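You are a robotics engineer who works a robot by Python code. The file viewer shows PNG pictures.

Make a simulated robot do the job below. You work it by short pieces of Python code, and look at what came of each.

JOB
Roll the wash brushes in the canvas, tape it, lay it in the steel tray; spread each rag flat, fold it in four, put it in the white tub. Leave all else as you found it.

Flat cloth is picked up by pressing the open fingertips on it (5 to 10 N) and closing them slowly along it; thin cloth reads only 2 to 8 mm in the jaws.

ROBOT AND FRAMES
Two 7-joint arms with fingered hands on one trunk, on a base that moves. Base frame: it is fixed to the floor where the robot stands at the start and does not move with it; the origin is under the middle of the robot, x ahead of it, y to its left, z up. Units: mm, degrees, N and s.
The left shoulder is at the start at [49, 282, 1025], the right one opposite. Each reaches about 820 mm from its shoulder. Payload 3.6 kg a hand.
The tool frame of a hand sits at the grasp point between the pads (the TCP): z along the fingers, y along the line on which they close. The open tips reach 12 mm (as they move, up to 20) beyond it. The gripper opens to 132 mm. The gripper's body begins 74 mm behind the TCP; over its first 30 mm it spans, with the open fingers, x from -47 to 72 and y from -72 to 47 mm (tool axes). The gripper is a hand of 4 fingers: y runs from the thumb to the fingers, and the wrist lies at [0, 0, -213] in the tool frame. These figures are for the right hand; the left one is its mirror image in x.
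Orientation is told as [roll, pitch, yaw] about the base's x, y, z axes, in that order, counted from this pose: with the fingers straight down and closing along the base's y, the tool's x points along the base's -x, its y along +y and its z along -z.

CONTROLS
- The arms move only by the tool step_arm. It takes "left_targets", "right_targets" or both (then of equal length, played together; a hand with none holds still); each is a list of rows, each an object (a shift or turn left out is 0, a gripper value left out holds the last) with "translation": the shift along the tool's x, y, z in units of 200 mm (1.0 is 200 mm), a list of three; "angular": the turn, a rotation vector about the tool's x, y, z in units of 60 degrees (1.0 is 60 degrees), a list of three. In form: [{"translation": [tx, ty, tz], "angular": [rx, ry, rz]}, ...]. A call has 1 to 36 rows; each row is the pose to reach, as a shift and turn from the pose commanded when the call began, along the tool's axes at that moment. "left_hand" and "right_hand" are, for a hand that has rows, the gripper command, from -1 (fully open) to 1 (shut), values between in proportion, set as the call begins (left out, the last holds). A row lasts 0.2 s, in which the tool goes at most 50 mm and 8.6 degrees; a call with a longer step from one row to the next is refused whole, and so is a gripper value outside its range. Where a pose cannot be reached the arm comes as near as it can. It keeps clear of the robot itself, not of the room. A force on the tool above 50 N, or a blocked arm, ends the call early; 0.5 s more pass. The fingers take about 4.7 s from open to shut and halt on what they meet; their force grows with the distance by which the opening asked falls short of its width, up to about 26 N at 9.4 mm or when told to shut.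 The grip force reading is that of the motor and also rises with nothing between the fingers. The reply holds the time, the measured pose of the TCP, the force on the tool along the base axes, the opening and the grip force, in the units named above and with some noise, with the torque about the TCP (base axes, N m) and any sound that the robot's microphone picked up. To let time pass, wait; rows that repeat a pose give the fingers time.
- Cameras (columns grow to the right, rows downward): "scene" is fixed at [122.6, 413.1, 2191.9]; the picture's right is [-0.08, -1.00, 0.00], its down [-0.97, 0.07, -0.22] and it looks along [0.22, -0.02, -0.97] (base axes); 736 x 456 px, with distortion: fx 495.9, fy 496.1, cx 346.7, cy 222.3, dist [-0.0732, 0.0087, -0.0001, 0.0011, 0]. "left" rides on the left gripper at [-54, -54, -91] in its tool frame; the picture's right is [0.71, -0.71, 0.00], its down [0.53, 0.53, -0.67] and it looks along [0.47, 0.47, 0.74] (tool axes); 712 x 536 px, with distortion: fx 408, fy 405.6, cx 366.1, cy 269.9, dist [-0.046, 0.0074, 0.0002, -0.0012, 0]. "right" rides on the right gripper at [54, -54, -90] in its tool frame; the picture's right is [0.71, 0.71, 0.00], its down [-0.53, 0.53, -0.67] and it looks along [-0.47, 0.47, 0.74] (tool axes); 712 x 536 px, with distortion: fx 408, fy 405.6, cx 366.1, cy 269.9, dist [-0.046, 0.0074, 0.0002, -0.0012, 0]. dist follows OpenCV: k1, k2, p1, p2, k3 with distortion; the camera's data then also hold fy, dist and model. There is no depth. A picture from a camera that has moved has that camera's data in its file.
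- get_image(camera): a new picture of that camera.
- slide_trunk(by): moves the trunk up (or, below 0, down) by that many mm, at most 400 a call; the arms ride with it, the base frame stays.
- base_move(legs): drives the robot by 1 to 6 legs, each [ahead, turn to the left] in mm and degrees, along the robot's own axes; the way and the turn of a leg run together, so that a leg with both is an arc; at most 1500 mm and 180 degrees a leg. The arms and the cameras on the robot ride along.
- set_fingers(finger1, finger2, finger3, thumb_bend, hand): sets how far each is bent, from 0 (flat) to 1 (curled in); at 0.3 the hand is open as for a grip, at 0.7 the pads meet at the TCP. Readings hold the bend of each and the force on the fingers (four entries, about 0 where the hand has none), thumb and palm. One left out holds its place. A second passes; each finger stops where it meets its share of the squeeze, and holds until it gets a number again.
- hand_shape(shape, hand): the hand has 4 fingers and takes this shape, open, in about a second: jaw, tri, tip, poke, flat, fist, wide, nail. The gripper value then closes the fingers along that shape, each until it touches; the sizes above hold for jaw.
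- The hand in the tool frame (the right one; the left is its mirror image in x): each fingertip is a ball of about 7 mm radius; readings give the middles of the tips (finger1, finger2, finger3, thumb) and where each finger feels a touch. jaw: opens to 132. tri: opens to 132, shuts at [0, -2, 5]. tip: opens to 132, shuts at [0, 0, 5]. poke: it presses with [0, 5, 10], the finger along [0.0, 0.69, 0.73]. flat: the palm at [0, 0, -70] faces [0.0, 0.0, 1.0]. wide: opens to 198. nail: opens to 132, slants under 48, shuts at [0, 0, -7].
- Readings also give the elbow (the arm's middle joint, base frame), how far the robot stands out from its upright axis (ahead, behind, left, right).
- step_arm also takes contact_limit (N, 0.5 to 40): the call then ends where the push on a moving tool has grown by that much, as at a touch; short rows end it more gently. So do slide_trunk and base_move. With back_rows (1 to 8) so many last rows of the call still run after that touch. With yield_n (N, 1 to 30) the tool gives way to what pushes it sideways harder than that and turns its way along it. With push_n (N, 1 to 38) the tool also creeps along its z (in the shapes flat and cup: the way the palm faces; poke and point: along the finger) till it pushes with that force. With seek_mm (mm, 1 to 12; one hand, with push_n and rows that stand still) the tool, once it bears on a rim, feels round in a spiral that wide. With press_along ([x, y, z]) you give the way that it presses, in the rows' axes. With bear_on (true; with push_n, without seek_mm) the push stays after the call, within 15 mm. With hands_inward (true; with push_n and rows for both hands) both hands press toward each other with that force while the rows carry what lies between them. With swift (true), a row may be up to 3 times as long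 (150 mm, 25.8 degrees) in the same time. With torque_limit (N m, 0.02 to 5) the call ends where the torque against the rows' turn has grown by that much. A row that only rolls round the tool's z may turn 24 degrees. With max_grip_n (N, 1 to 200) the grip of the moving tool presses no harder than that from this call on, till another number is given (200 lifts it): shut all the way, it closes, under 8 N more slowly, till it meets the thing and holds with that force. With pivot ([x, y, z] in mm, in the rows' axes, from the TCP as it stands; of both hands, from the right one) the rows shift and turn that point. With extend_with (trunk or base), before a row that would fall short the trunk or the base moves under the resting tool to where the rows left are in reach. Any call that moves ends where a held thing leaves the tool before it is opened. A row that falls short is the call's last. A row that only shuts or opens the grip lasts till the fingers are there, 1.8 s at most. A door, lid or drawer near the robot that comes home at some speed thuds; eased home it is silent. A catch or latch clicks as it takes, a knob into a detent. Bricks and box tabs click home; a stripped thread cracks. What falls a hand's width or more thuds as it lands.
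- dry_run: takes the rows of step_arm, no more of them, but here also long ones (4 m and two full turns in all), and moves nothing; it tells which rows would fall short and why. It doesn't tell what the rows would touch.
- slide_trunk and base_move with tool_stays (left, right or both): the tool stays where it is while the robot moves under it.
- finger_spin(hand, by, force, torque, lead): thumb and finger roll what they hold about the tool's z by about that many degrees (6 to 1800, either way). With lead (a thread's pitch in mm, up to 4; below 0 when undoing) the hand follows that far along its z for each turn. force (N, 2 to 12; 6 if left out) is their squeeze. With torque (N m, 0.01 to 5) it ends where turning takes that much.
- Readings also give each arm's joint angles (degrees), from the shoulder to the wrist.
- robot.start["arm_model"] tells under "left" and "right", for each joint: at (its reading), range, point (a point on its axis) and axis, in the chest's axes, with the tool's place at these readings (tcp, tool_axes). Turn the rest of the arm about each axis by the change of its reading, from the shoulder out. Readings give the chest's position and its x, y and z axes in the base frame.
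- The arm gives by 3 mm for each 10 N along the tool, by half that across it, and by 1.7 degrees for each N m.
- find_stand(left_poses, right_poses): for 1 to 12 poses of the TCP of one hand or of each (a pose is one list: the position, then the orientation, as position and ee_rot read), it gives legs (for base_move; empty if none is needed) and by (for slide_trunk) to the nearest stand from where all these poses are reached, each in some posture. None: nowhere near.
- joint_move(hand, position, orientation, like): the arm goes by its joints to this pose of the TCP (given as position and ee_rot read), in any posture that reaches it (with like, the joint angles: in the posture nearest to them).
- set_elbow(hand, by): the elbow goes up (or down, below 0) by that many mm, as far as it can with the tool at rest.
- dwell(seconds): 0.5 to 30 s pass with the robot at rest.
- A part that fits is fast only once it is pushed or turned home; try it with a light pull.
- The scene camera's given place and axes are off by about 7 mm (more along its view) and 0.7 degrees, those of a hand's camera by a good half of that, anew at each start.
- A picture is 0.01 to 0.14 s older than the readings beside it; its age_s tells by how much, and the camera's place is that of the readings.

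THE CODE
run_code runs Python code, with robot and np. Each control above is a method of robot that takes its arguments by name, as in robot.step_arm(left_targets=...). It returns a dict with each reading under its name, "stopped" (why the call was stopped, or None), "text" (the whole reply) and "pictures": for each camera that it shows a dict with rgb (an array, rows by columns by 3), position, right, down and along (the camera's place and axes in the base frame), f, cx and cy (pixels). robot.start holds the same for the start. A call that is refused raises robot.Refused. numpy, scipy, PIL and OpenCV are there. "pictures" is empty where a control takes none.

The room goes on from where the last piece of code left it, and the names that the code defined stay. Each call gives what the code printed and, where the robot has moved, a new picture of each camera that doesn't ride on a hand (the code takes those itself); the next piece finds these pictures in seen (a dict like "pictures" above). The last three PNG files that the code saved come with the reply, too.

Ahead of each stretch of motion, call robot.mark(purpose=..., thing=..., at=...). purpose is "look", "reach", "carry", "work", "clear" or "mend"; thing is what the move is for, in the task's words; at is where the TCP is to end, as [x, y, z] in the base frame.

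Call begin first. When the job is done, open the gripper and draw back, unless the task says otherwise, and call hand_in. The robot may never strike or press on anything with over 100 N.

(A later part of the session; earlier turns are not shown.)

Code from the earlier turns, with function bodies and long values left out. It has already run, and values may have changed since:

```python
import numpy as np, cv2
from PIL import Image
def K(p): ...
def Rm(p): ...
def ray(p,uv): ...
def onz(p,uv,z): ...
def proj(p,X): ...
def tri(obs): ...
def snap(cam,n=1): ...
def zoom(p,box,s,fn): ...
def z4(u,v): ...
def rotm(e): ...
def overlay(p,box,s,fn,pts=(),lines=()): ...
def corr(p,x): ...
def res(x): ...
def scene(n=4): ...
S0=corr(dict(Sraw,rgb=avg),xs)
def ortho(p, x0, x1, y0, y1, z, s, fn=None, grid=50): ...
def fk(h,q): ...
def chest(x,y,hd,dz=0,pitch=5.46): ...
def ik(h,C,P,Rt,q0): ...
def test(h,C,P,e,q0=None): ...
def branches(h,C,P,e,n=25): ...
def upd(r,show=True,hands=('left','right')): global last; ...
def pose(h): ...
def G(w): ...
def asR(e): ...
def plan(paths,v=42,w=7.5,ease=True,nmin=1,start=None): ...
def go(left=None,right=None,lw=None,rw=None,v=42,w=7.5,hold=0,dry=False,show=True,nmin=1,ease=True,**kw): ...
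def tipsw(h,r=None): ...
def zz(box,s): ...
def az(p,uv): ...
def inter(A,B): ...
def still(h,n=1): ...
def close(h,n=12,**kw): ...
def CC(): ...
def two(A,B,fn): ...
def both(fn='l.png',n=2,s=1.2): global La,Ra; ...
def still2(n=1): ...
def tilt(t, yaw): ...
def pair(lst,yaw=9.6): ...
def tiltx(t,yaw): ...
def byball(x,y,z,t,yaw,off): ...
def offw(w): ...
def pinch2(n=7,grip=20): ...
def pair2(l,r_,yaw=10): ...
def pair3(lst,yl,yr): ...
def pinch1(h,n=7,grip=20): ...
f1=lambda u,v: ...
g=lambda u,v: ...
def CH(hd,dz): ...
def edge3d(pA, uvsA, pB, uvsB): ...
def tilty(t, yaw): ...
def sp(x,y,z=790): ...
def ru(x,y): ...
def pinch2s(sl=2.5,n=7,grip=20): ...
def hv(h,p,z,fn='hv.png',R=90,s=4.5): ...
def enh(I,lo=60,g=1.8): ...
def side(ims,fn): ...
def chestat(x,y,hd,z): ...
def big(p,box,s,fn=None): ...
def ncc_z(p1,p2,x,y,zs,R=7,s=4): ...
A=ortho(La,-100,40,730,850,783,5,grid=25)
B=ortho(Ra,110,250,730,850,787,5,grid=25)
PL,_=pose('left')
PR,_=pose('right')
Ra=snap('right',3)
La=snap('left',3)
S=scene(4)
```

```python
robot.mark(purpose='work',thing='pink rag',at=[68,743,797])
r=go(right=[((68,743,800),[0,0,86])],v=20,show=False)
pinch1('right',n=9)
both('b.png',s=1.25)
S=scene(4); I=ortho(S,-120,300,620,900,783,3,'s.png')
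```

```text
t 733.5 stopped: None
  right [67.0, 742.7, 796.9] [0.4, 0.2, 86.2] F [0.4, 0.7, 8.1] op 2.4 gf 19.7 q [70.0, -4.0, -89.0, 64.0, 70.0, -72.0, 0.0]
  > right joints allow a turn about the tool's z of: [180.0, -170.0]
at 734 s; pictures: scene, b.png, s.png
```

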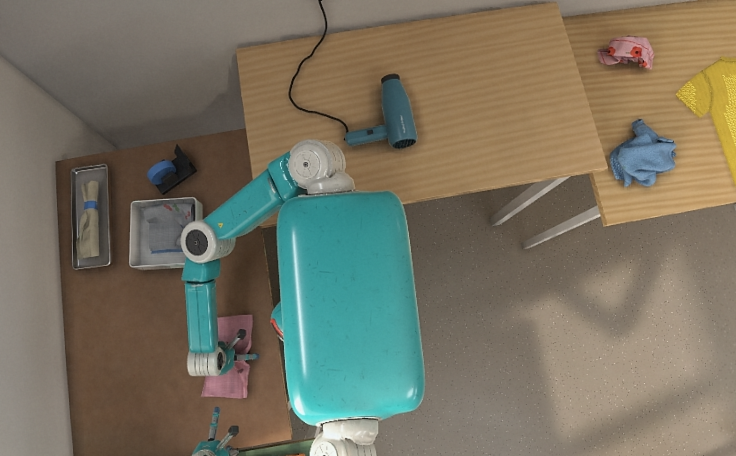

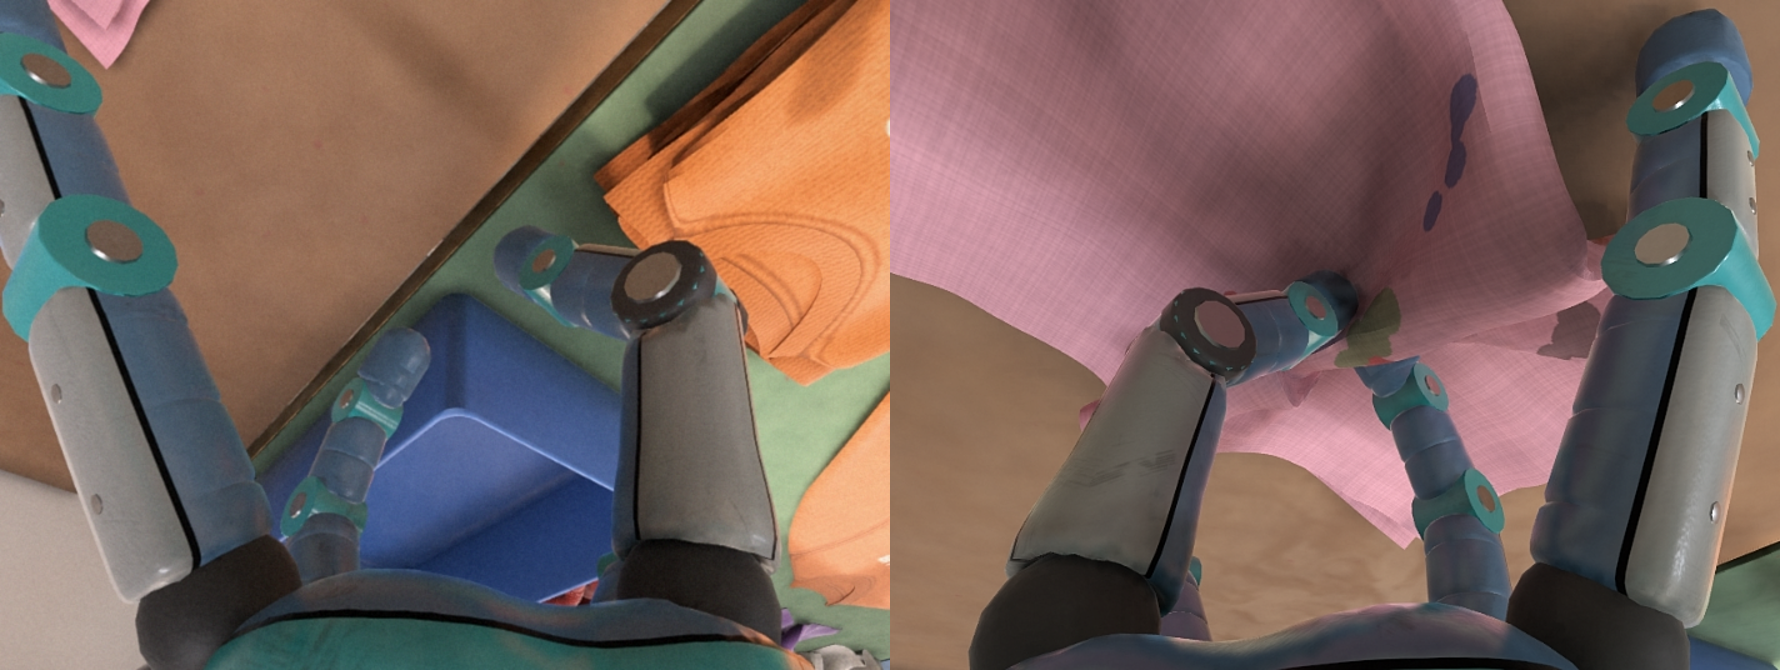

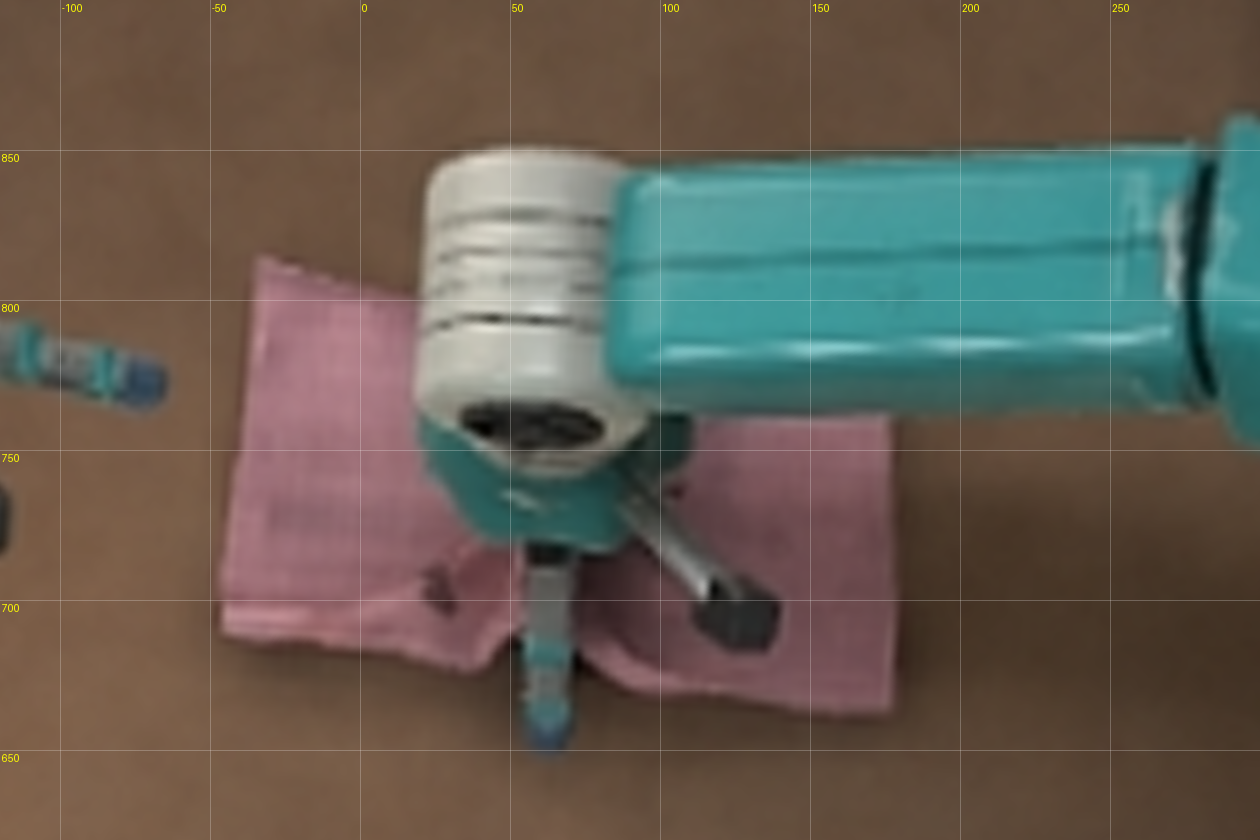

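```python
robot.mark(purpose='work',thing='pink rag',at=[68,743,938])
r=go(right=[((68,743,860),[0,0,87]),((68,742,938),[0,0,90])],v=18)
both('b.png',s=1.25)
S=scene(4); I=ortho(S,-120,300,620,900,783,3,'s.png')
```

```text
t 735.8 stopped: None
  right [68.9, 742.5, 934.0] [-0.3, -0.1, 89.7] F [-0.1, 0.1, -0.1] op 2.1 gf 20.0 q [82.0, 3.0, -79.0, 81.0, 79.0, -84.0, 4.0]
  > right joints allow a turn about the tool's z of: [180.0, -170.0]
at 737 s; pictures: scene, b.png, s.png
```

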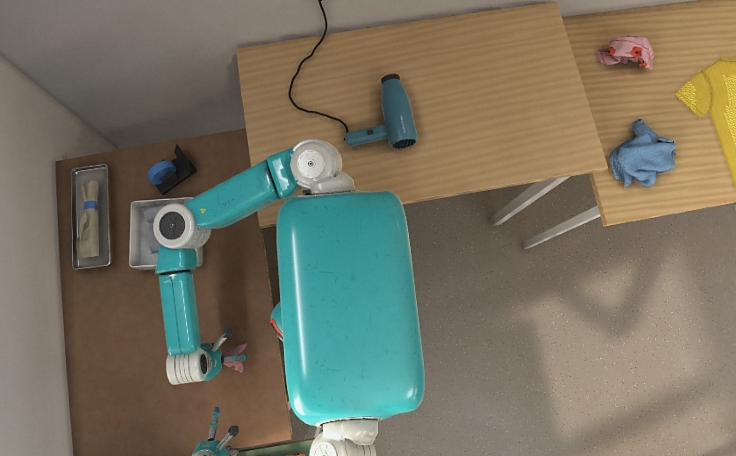

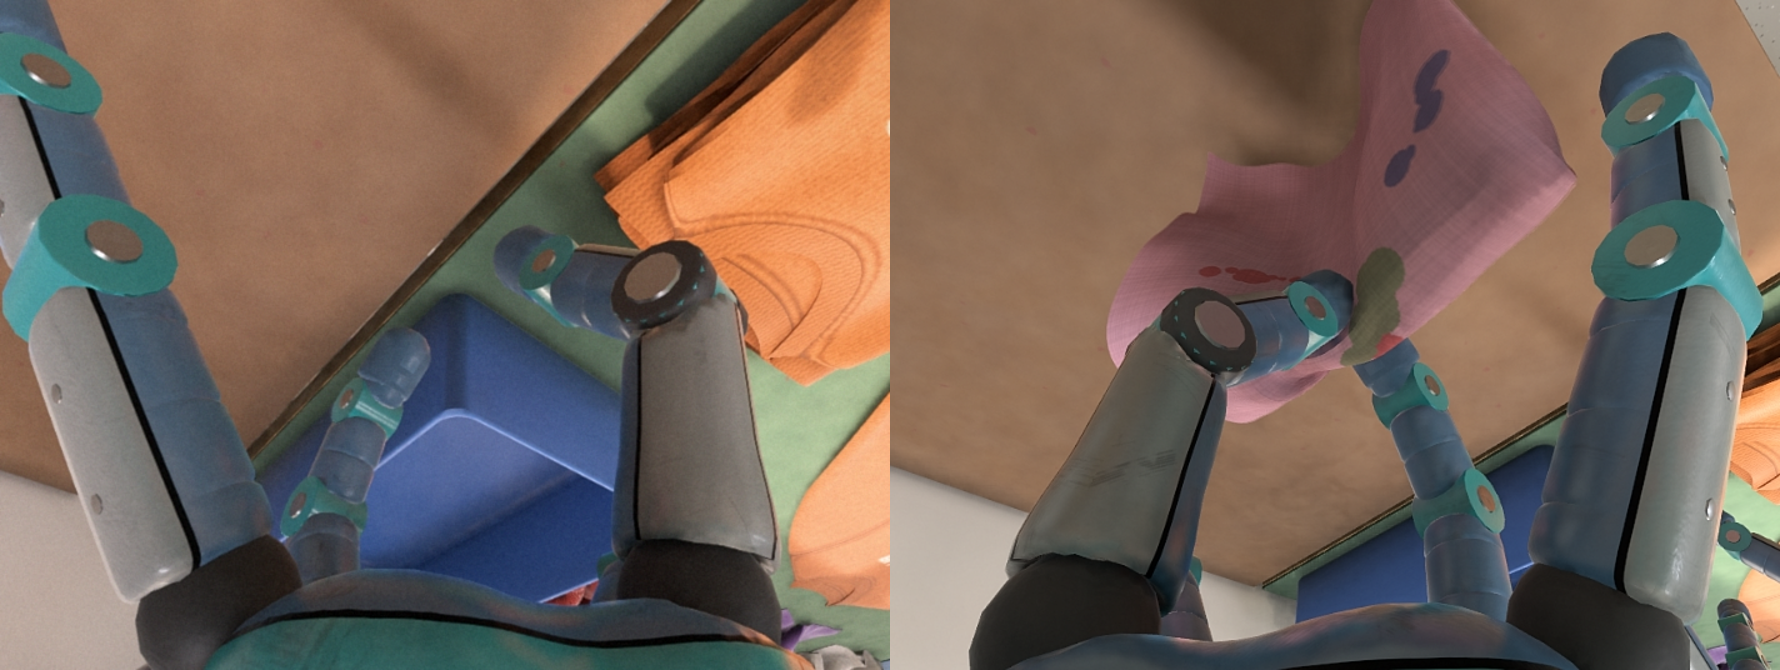

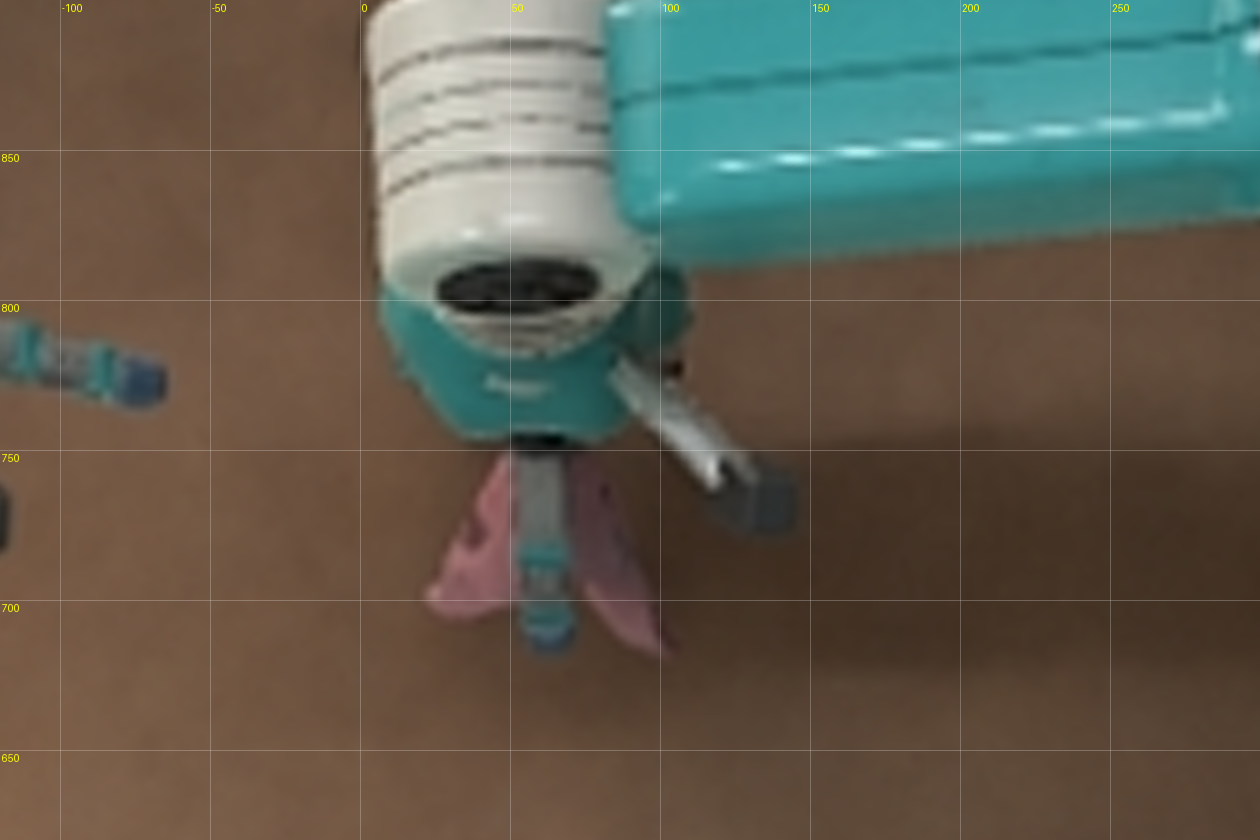

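```python
robot.mark(purpose='work',thing='pink rag',at=[240,750,813])
path=[(82,742,906,3),(128,745,880,7),(173,750,848,12),(210,750,825,16),(240,750,813,20)]
r=go(right=[((x,y,z),tilty(t,90)) for x,y,z,t in path],v=22)
both('b.png',s=1.25)
S=scene(4); I=ortho(S,0,380,620,900,783,3,'s.png')
```

```text
t 739.3 stopped: None
  right [239.6, 749.4, 813.5] [19.9, 0.3, 90.4] F [-0.3, 0.3, -0.7] op 2.1 gf 20.0 q [57.0, 39.0, -86.0, 106.0, 64.0, -53.0, -9.0]
  > right joints allow a turn about the tool's z of: [240.0, -320.0]
at 739 s; pictures: scene, b.png, s.png
```

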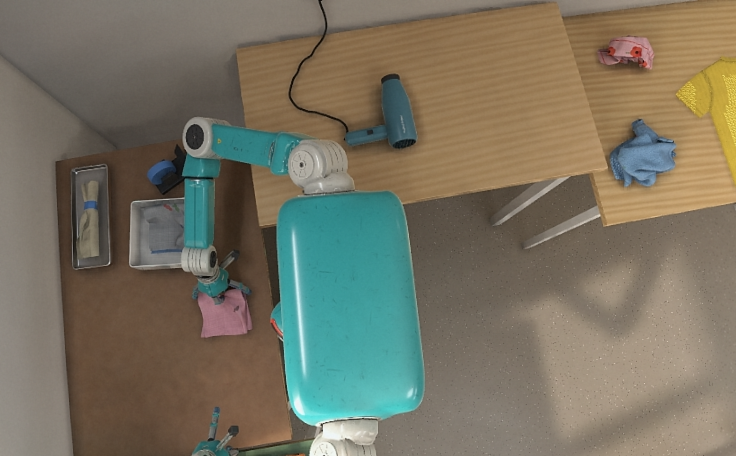

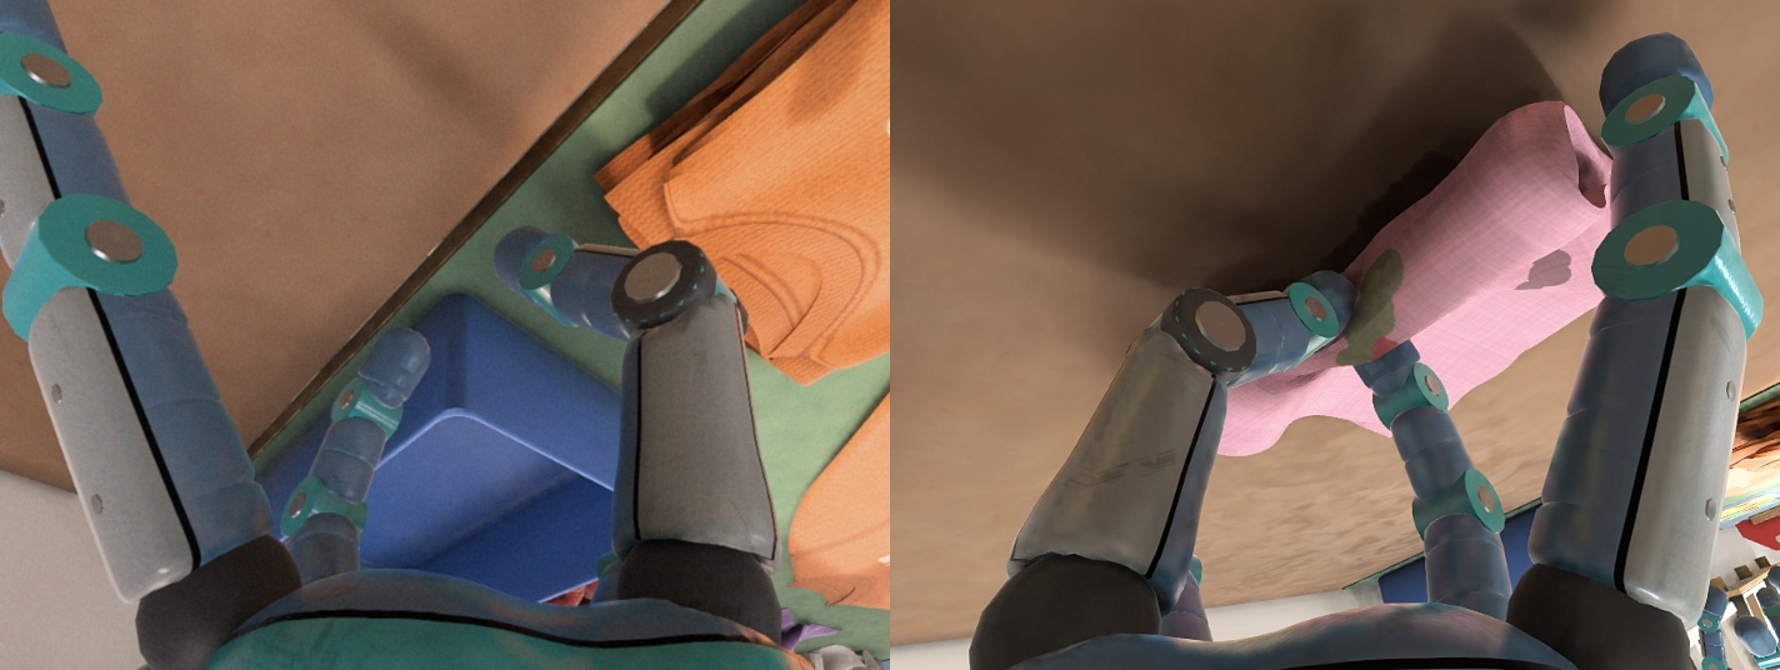

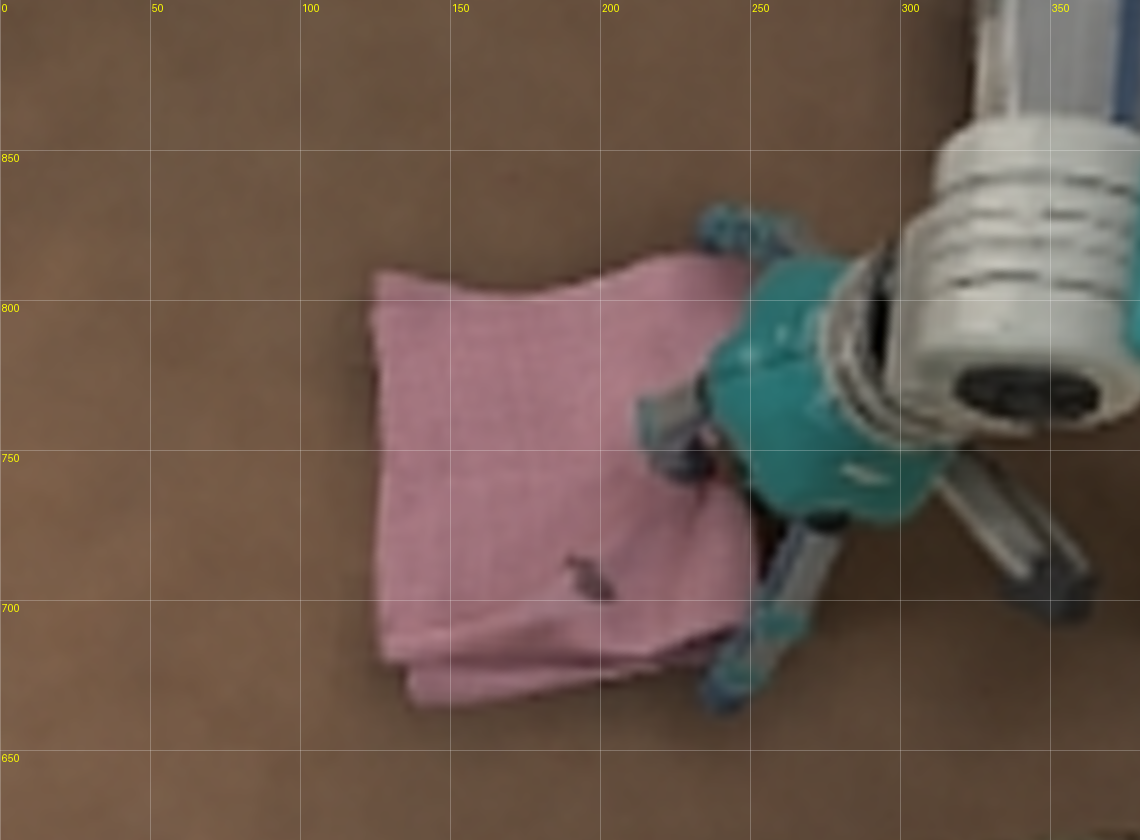

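```python
robot.mark(purpose='clear',thing='pink rag',at=[266,750,850])
r=go(right=[((252,750,811),tilty(20,90))],rw=32,nmin=6,ease=False,show=False)
r=go(right=[((266,750,822),tilty(16,90)),((266,750,850),tilty(8,92))],v=18)
Ra=snap('right',3); hv('right',Ra,794,R=150,s=2.8)
S=scene(4); I=ortho(S,0,380,620,900,786,3,'s.png')
```

```text
t 742.2 stopped: None
  right [266.1, 749.6, 849.4] [8.0, -0.2, 91.7] F [-0.1, 0.1, -0.4] op 33.2 gf 0.0 q [65.0, 40.0, -87.0, 110.0, 67.0, -67.0, -4.0]
  > right joints allow a turn about the tool's z of: [220.0, -180.0]
at 742 s; pictures: scene, hv.png, s.png
```

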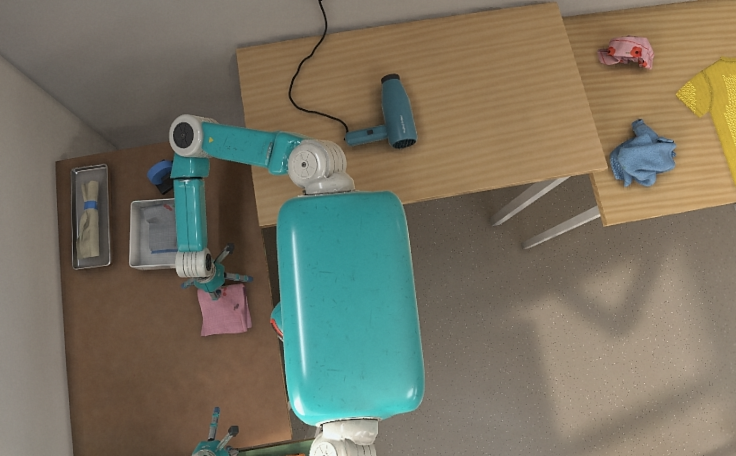

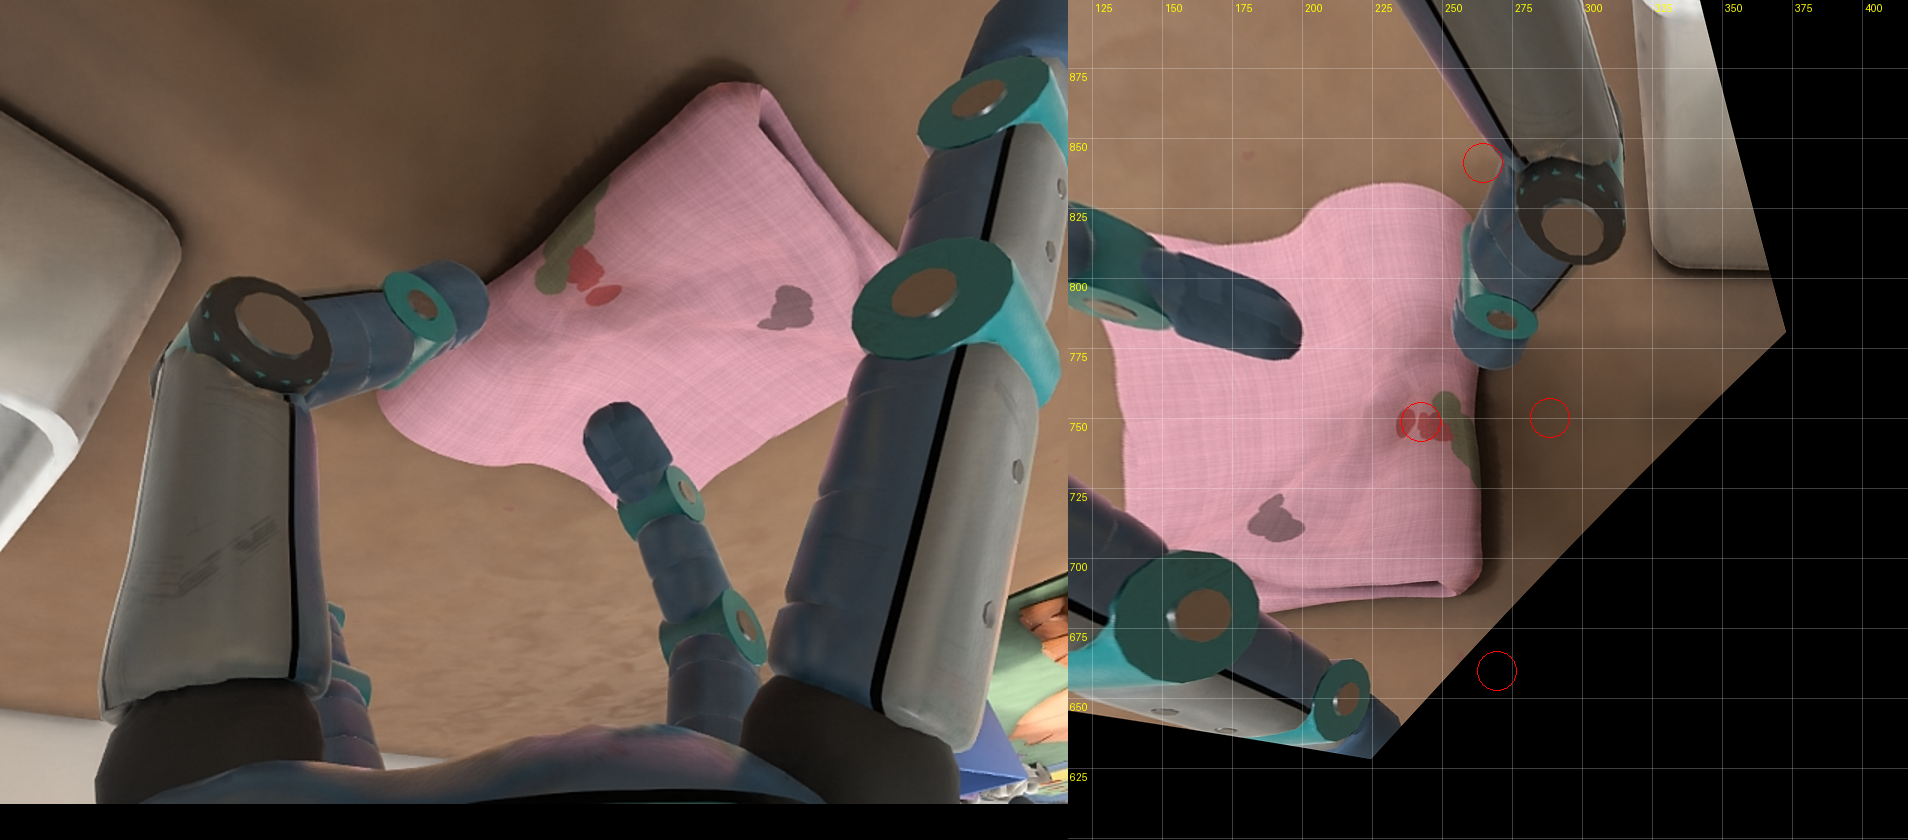

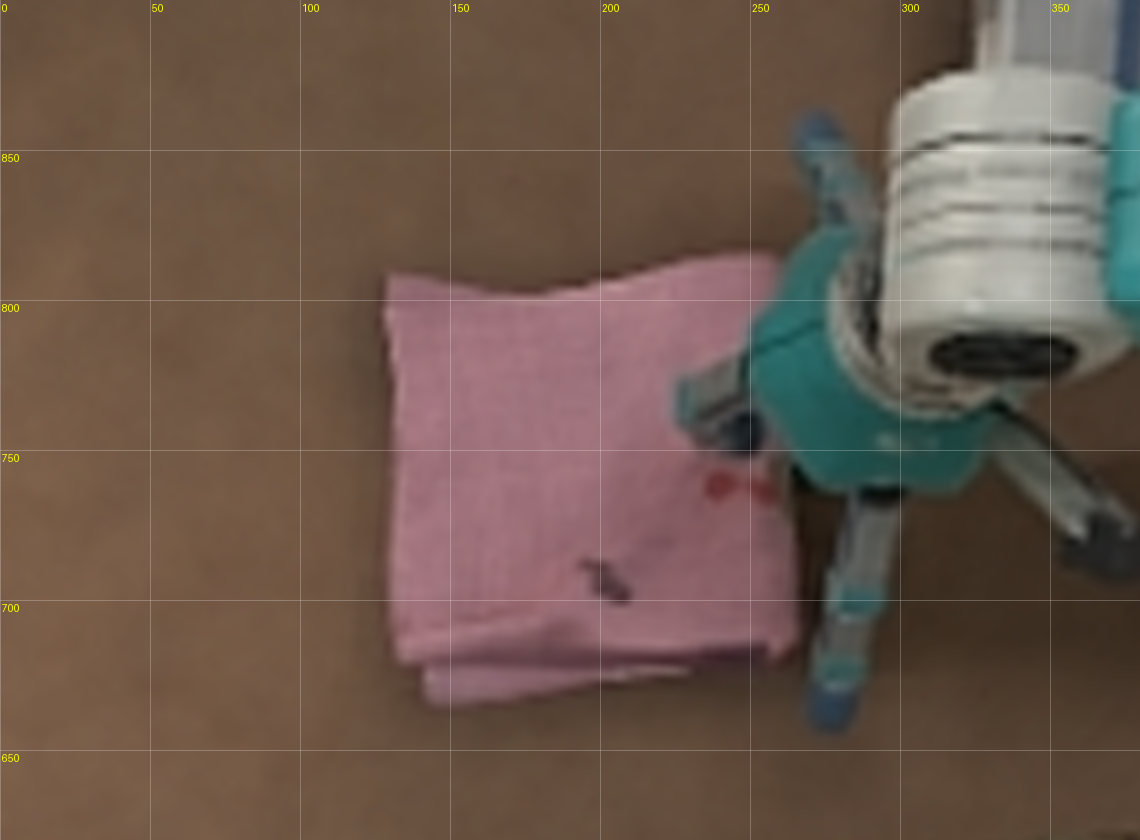

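```python
robot.mark(purpose='reach',thing='pink rag',at=[254,751,800])
r=go(right=[((256,751,824),tilty(5,91)),((254,751,803),tilty(4,91))],v=20,show=False)
pinch1('right',n=7)
robot.mark(purpose='carry',thing='pink rag',at=[468,898,873])
r=go(right=[((243,751,835),tilty(3,91)),((223,754,880),tilty(2,91))],v=20)
both('b.png',s=1.25)
S=scene(4); I=ortho(S,100,560,620,1020,786,2.4,'s.png')
```

```text
t 747.4 stopped: None
  right [252.1, 751.4, 796.7] [4.3, -0.1, 91.2] F [1.5, 0.2, 7.2] op 3.5 gf 19.8 q [62.0, 32.0, -90.0, 100.0, 63.0, -67.0, -4.0]
  > right joints allow a turn about the tool's z of: [230.0, -180.0]
t 749.0 stopped: None
  right [223.0, 754.0, 877.1] [1.9, 0.2, 91.2] F [0.0, 0.0, -0.4] op 3.1 gf 20.4 q [70.0, 30.0, -85.0, 105.0, 71.0, -77.0, 0.0]
  > right joints allow a turn about the tool's z of: [200.0, -170.0]
at 749 s; pictures: scene, b.png, s.png
```

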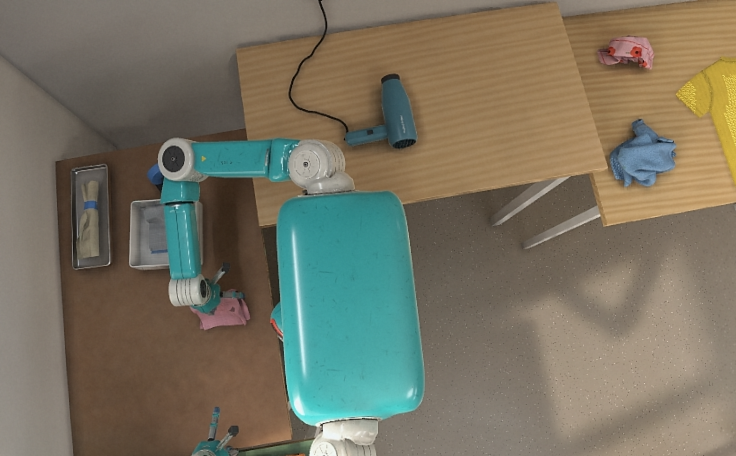

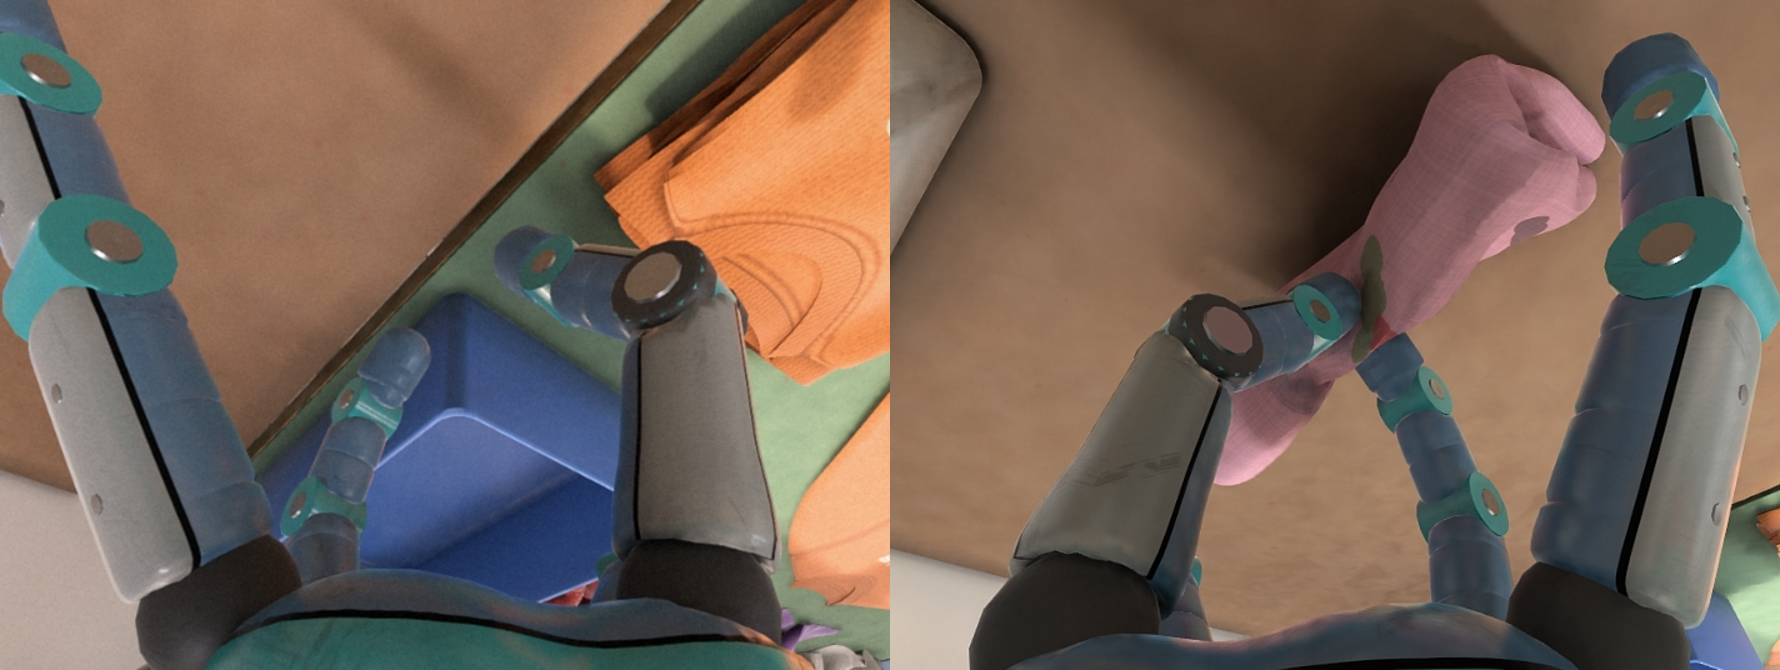

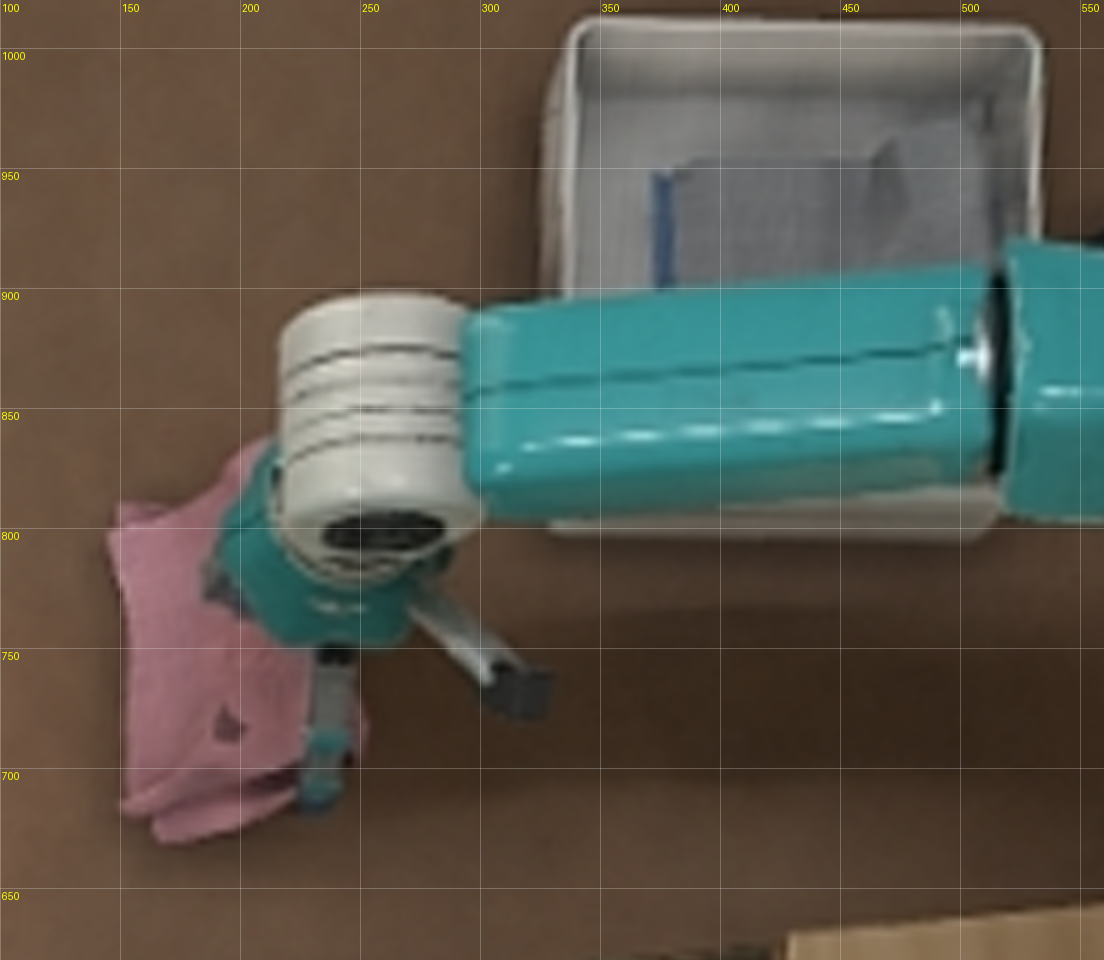

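```python
path=[(225,790,950,2,91),(272,878,988,2,90),(325,900,975,3,90),(370,900,949,7,90),(410,900,917,12,90),(446,900,889,17,90),(474,900,872,22,90)]
W=[((x,y,z),tilty(t,w)) for x,y,z,t,w in path]
r=go(right=W,v=26,dry=True)
if 'every row is in reach' in r['text']:
    r=go(right=W,v=26)
    Ra=snap('right',2)
    S=scene(4); side([Image.fromarray(Ra['rgb']).resize((890,670)),ortho(S,280,580,760,1040,825,3)],'s.png')
```

```text
rows 18 every row is in reach
right fingertips at the last pose, as now bent (base frame): [[473.0, 824.0, 869.0], [463.0, 899.0, 874.0], [473.0, 974.0, 870.0], [476.0, 899.0, 868.0]]
t 753.4 stopped: None
  right [474.8, 899.0, 873.4] [21.8, -0.4, 89.6] F [-0.1, 0.2, -0.7] op 3.1 gf 19.8 q [54.0, 59.0, -66.0, 79.0, 100.0, -63.0, -67.0]
  > right joints allow a turn about the tool's z of: [240.0, -100.0]
at 754 s; pictures: scene, s.png
```

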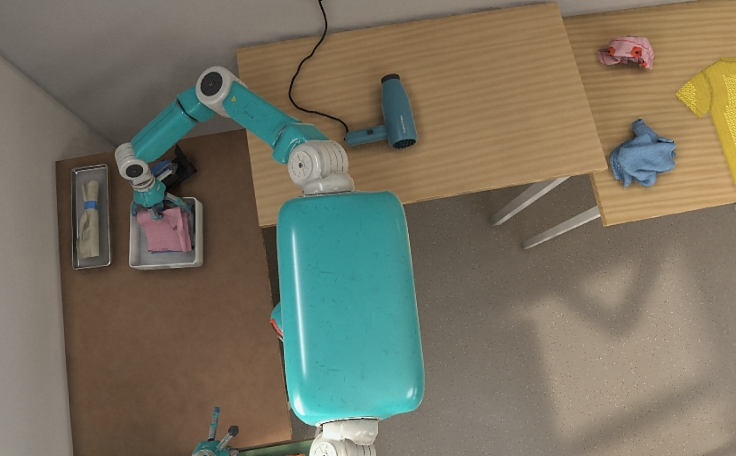

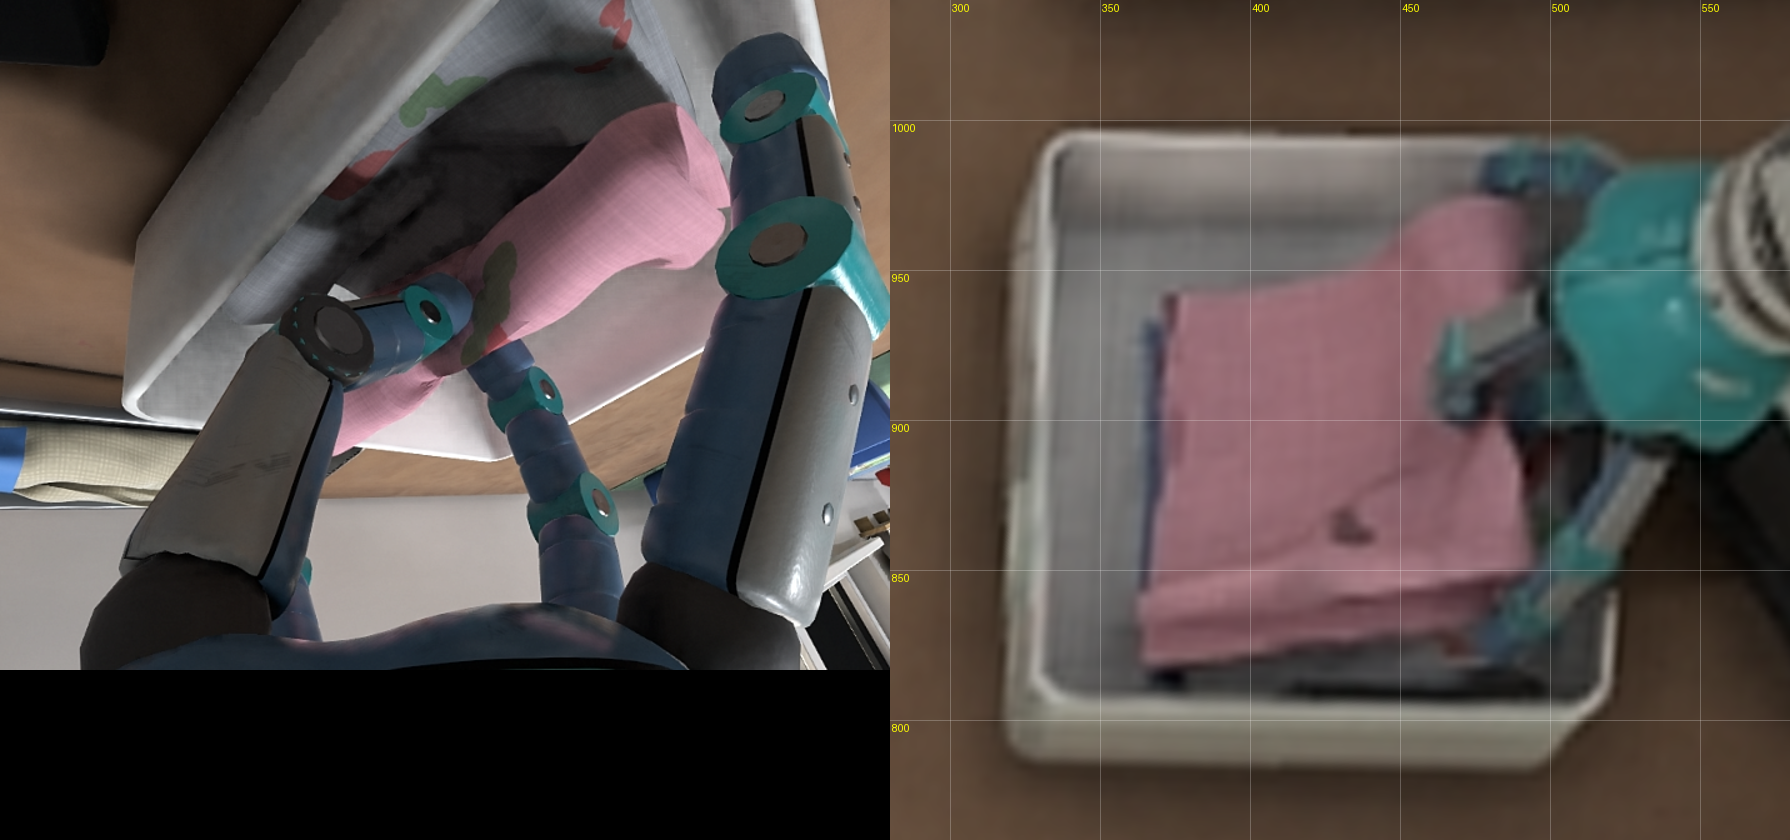

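```python
robot.mark(purpose='clear',thing='pink rag',at=[440,830,975])
r=go(right=[((470,899,873),tilty(22,90))],rw=26,nmin=6,ease=False,show=False)
r=go(right=[((474,898,915),tilty(16,88)),((440,830,975),tilty(8,70))],v=34)
Ra=snap('right',3); R1=Ra
S=scene(4); side([Image.fromarray(Ra['rgb']).resize((1068,804),Image.BICUBIC),ortho(S,280,580,760,1040,825,2.8)],'s.png')
```

```text
t 756.7 stopped: None
  right [440.7, 830.3, 974.6] [7.6, 2.8, 70.6] F [0.0, 0.0, 0.0] op 26.2 gf 0.1 q [66.0, 69.0, -70.0, 109.0, 91.0, -74.0, -17.0]
  > right joints allow a turn about the tool's z of: [190.0, -150.0]
at 757 s; pictures: scene, s.png
```

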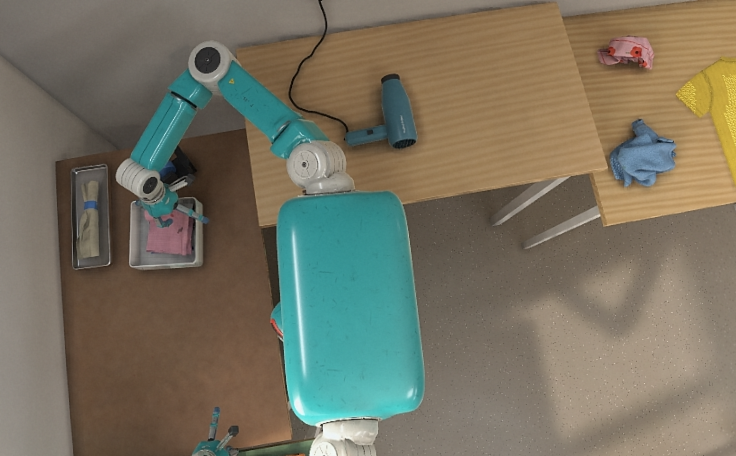

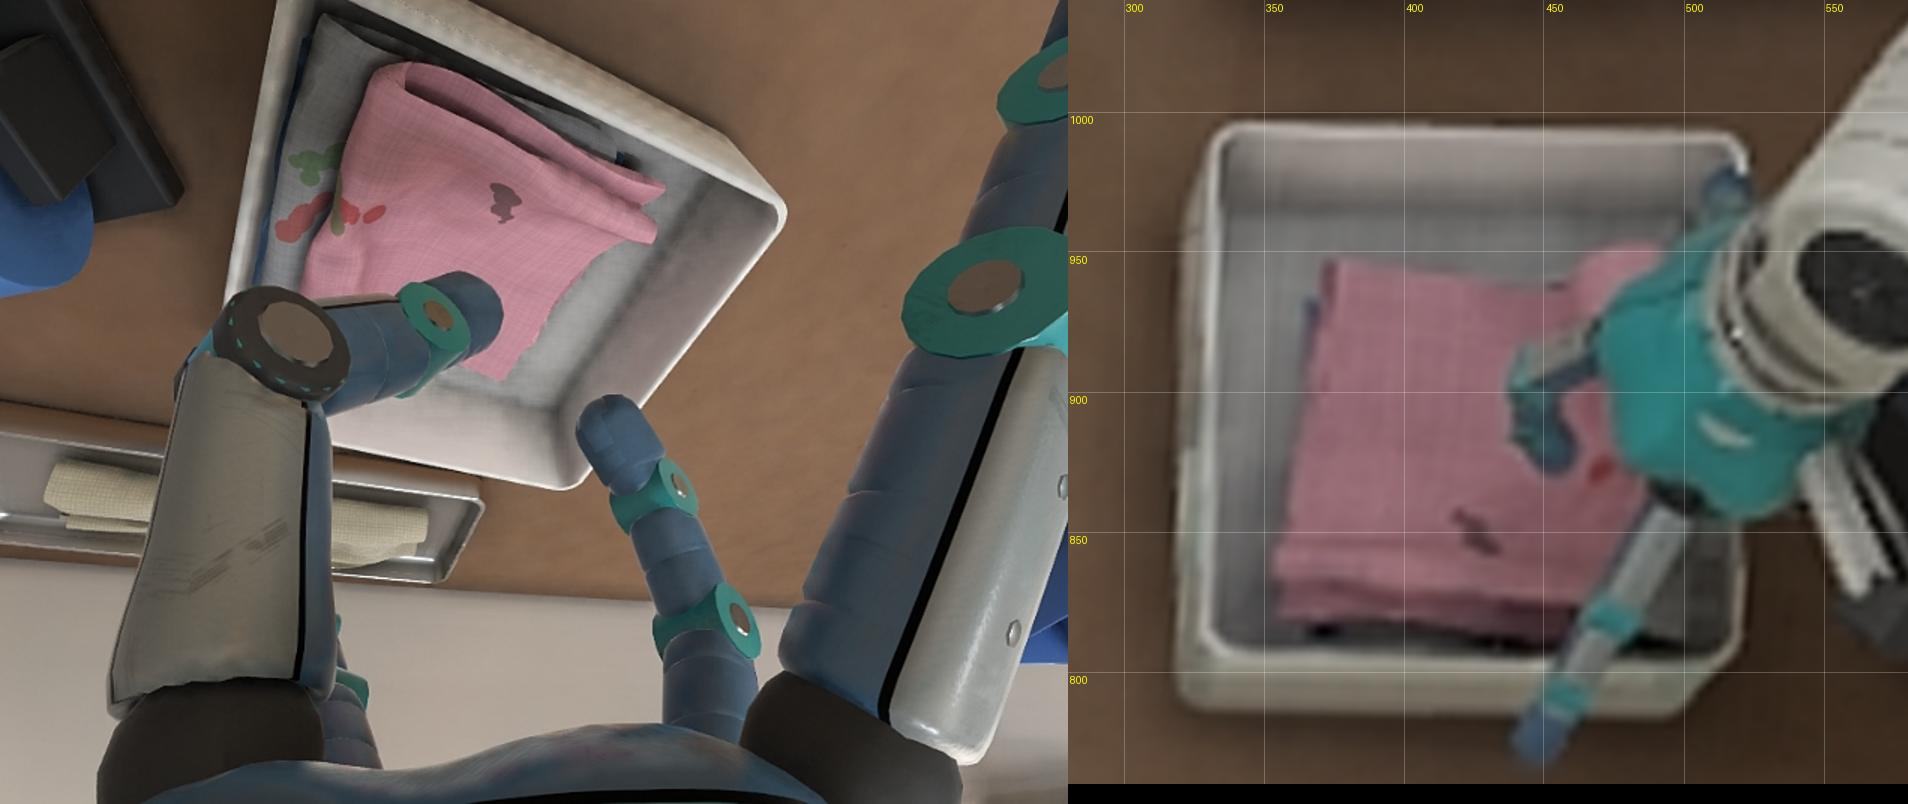

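```python
robot.mark(purpose='clear',thing='pink rag',at=[300,680,1010])
r=go(left=[((-110,715,960),[0,0,0]),((-40,690,1005),[0,0,0])],right=[((370,750,1000),[0,0,40]),((290,690,1010),[0,0,5])],lw=132,rw=132,v=36,w=8,hold=5)
both('b.png',s=1.25,n=3)
S=scene(8)
side([big(S0,(40,20,400,440),2.3),big(S,(40,20,400,440),2.3)],'cmp.png')
side([big(S0,(380,0,736,240),2.4),big(S,(380,0,736,240),2.4)],'cmp2.png')
```

```text
t 759.8 stopped: None
  left [-40.6, 690.1, 1005.1] [0.1, -0.2, 0.1] F [-1.0, -0.3, 0.5] op 131.6 gf 0.0 q [68.0, 62.0, -68.0, 139.0, -96.0, 88.0, -90.0]
  right [289.7, 690.1, 1010.9] [0.2, 0.0, 4.6] F [-0.3, 0.2, 0.0] op 131.2 gf 0.0 q [77.0, 45.0, -72.0, 133.0, 85.0, -90.0, 98.0]
  > left joints allow a turn about the tool's z of: [80.0, -260.0]
  > right joints allow a turn about the tool's z of: [70.0, -270.0]
at 760 s; pictures: scene, b.png, cmp.png, cmp2.png
```

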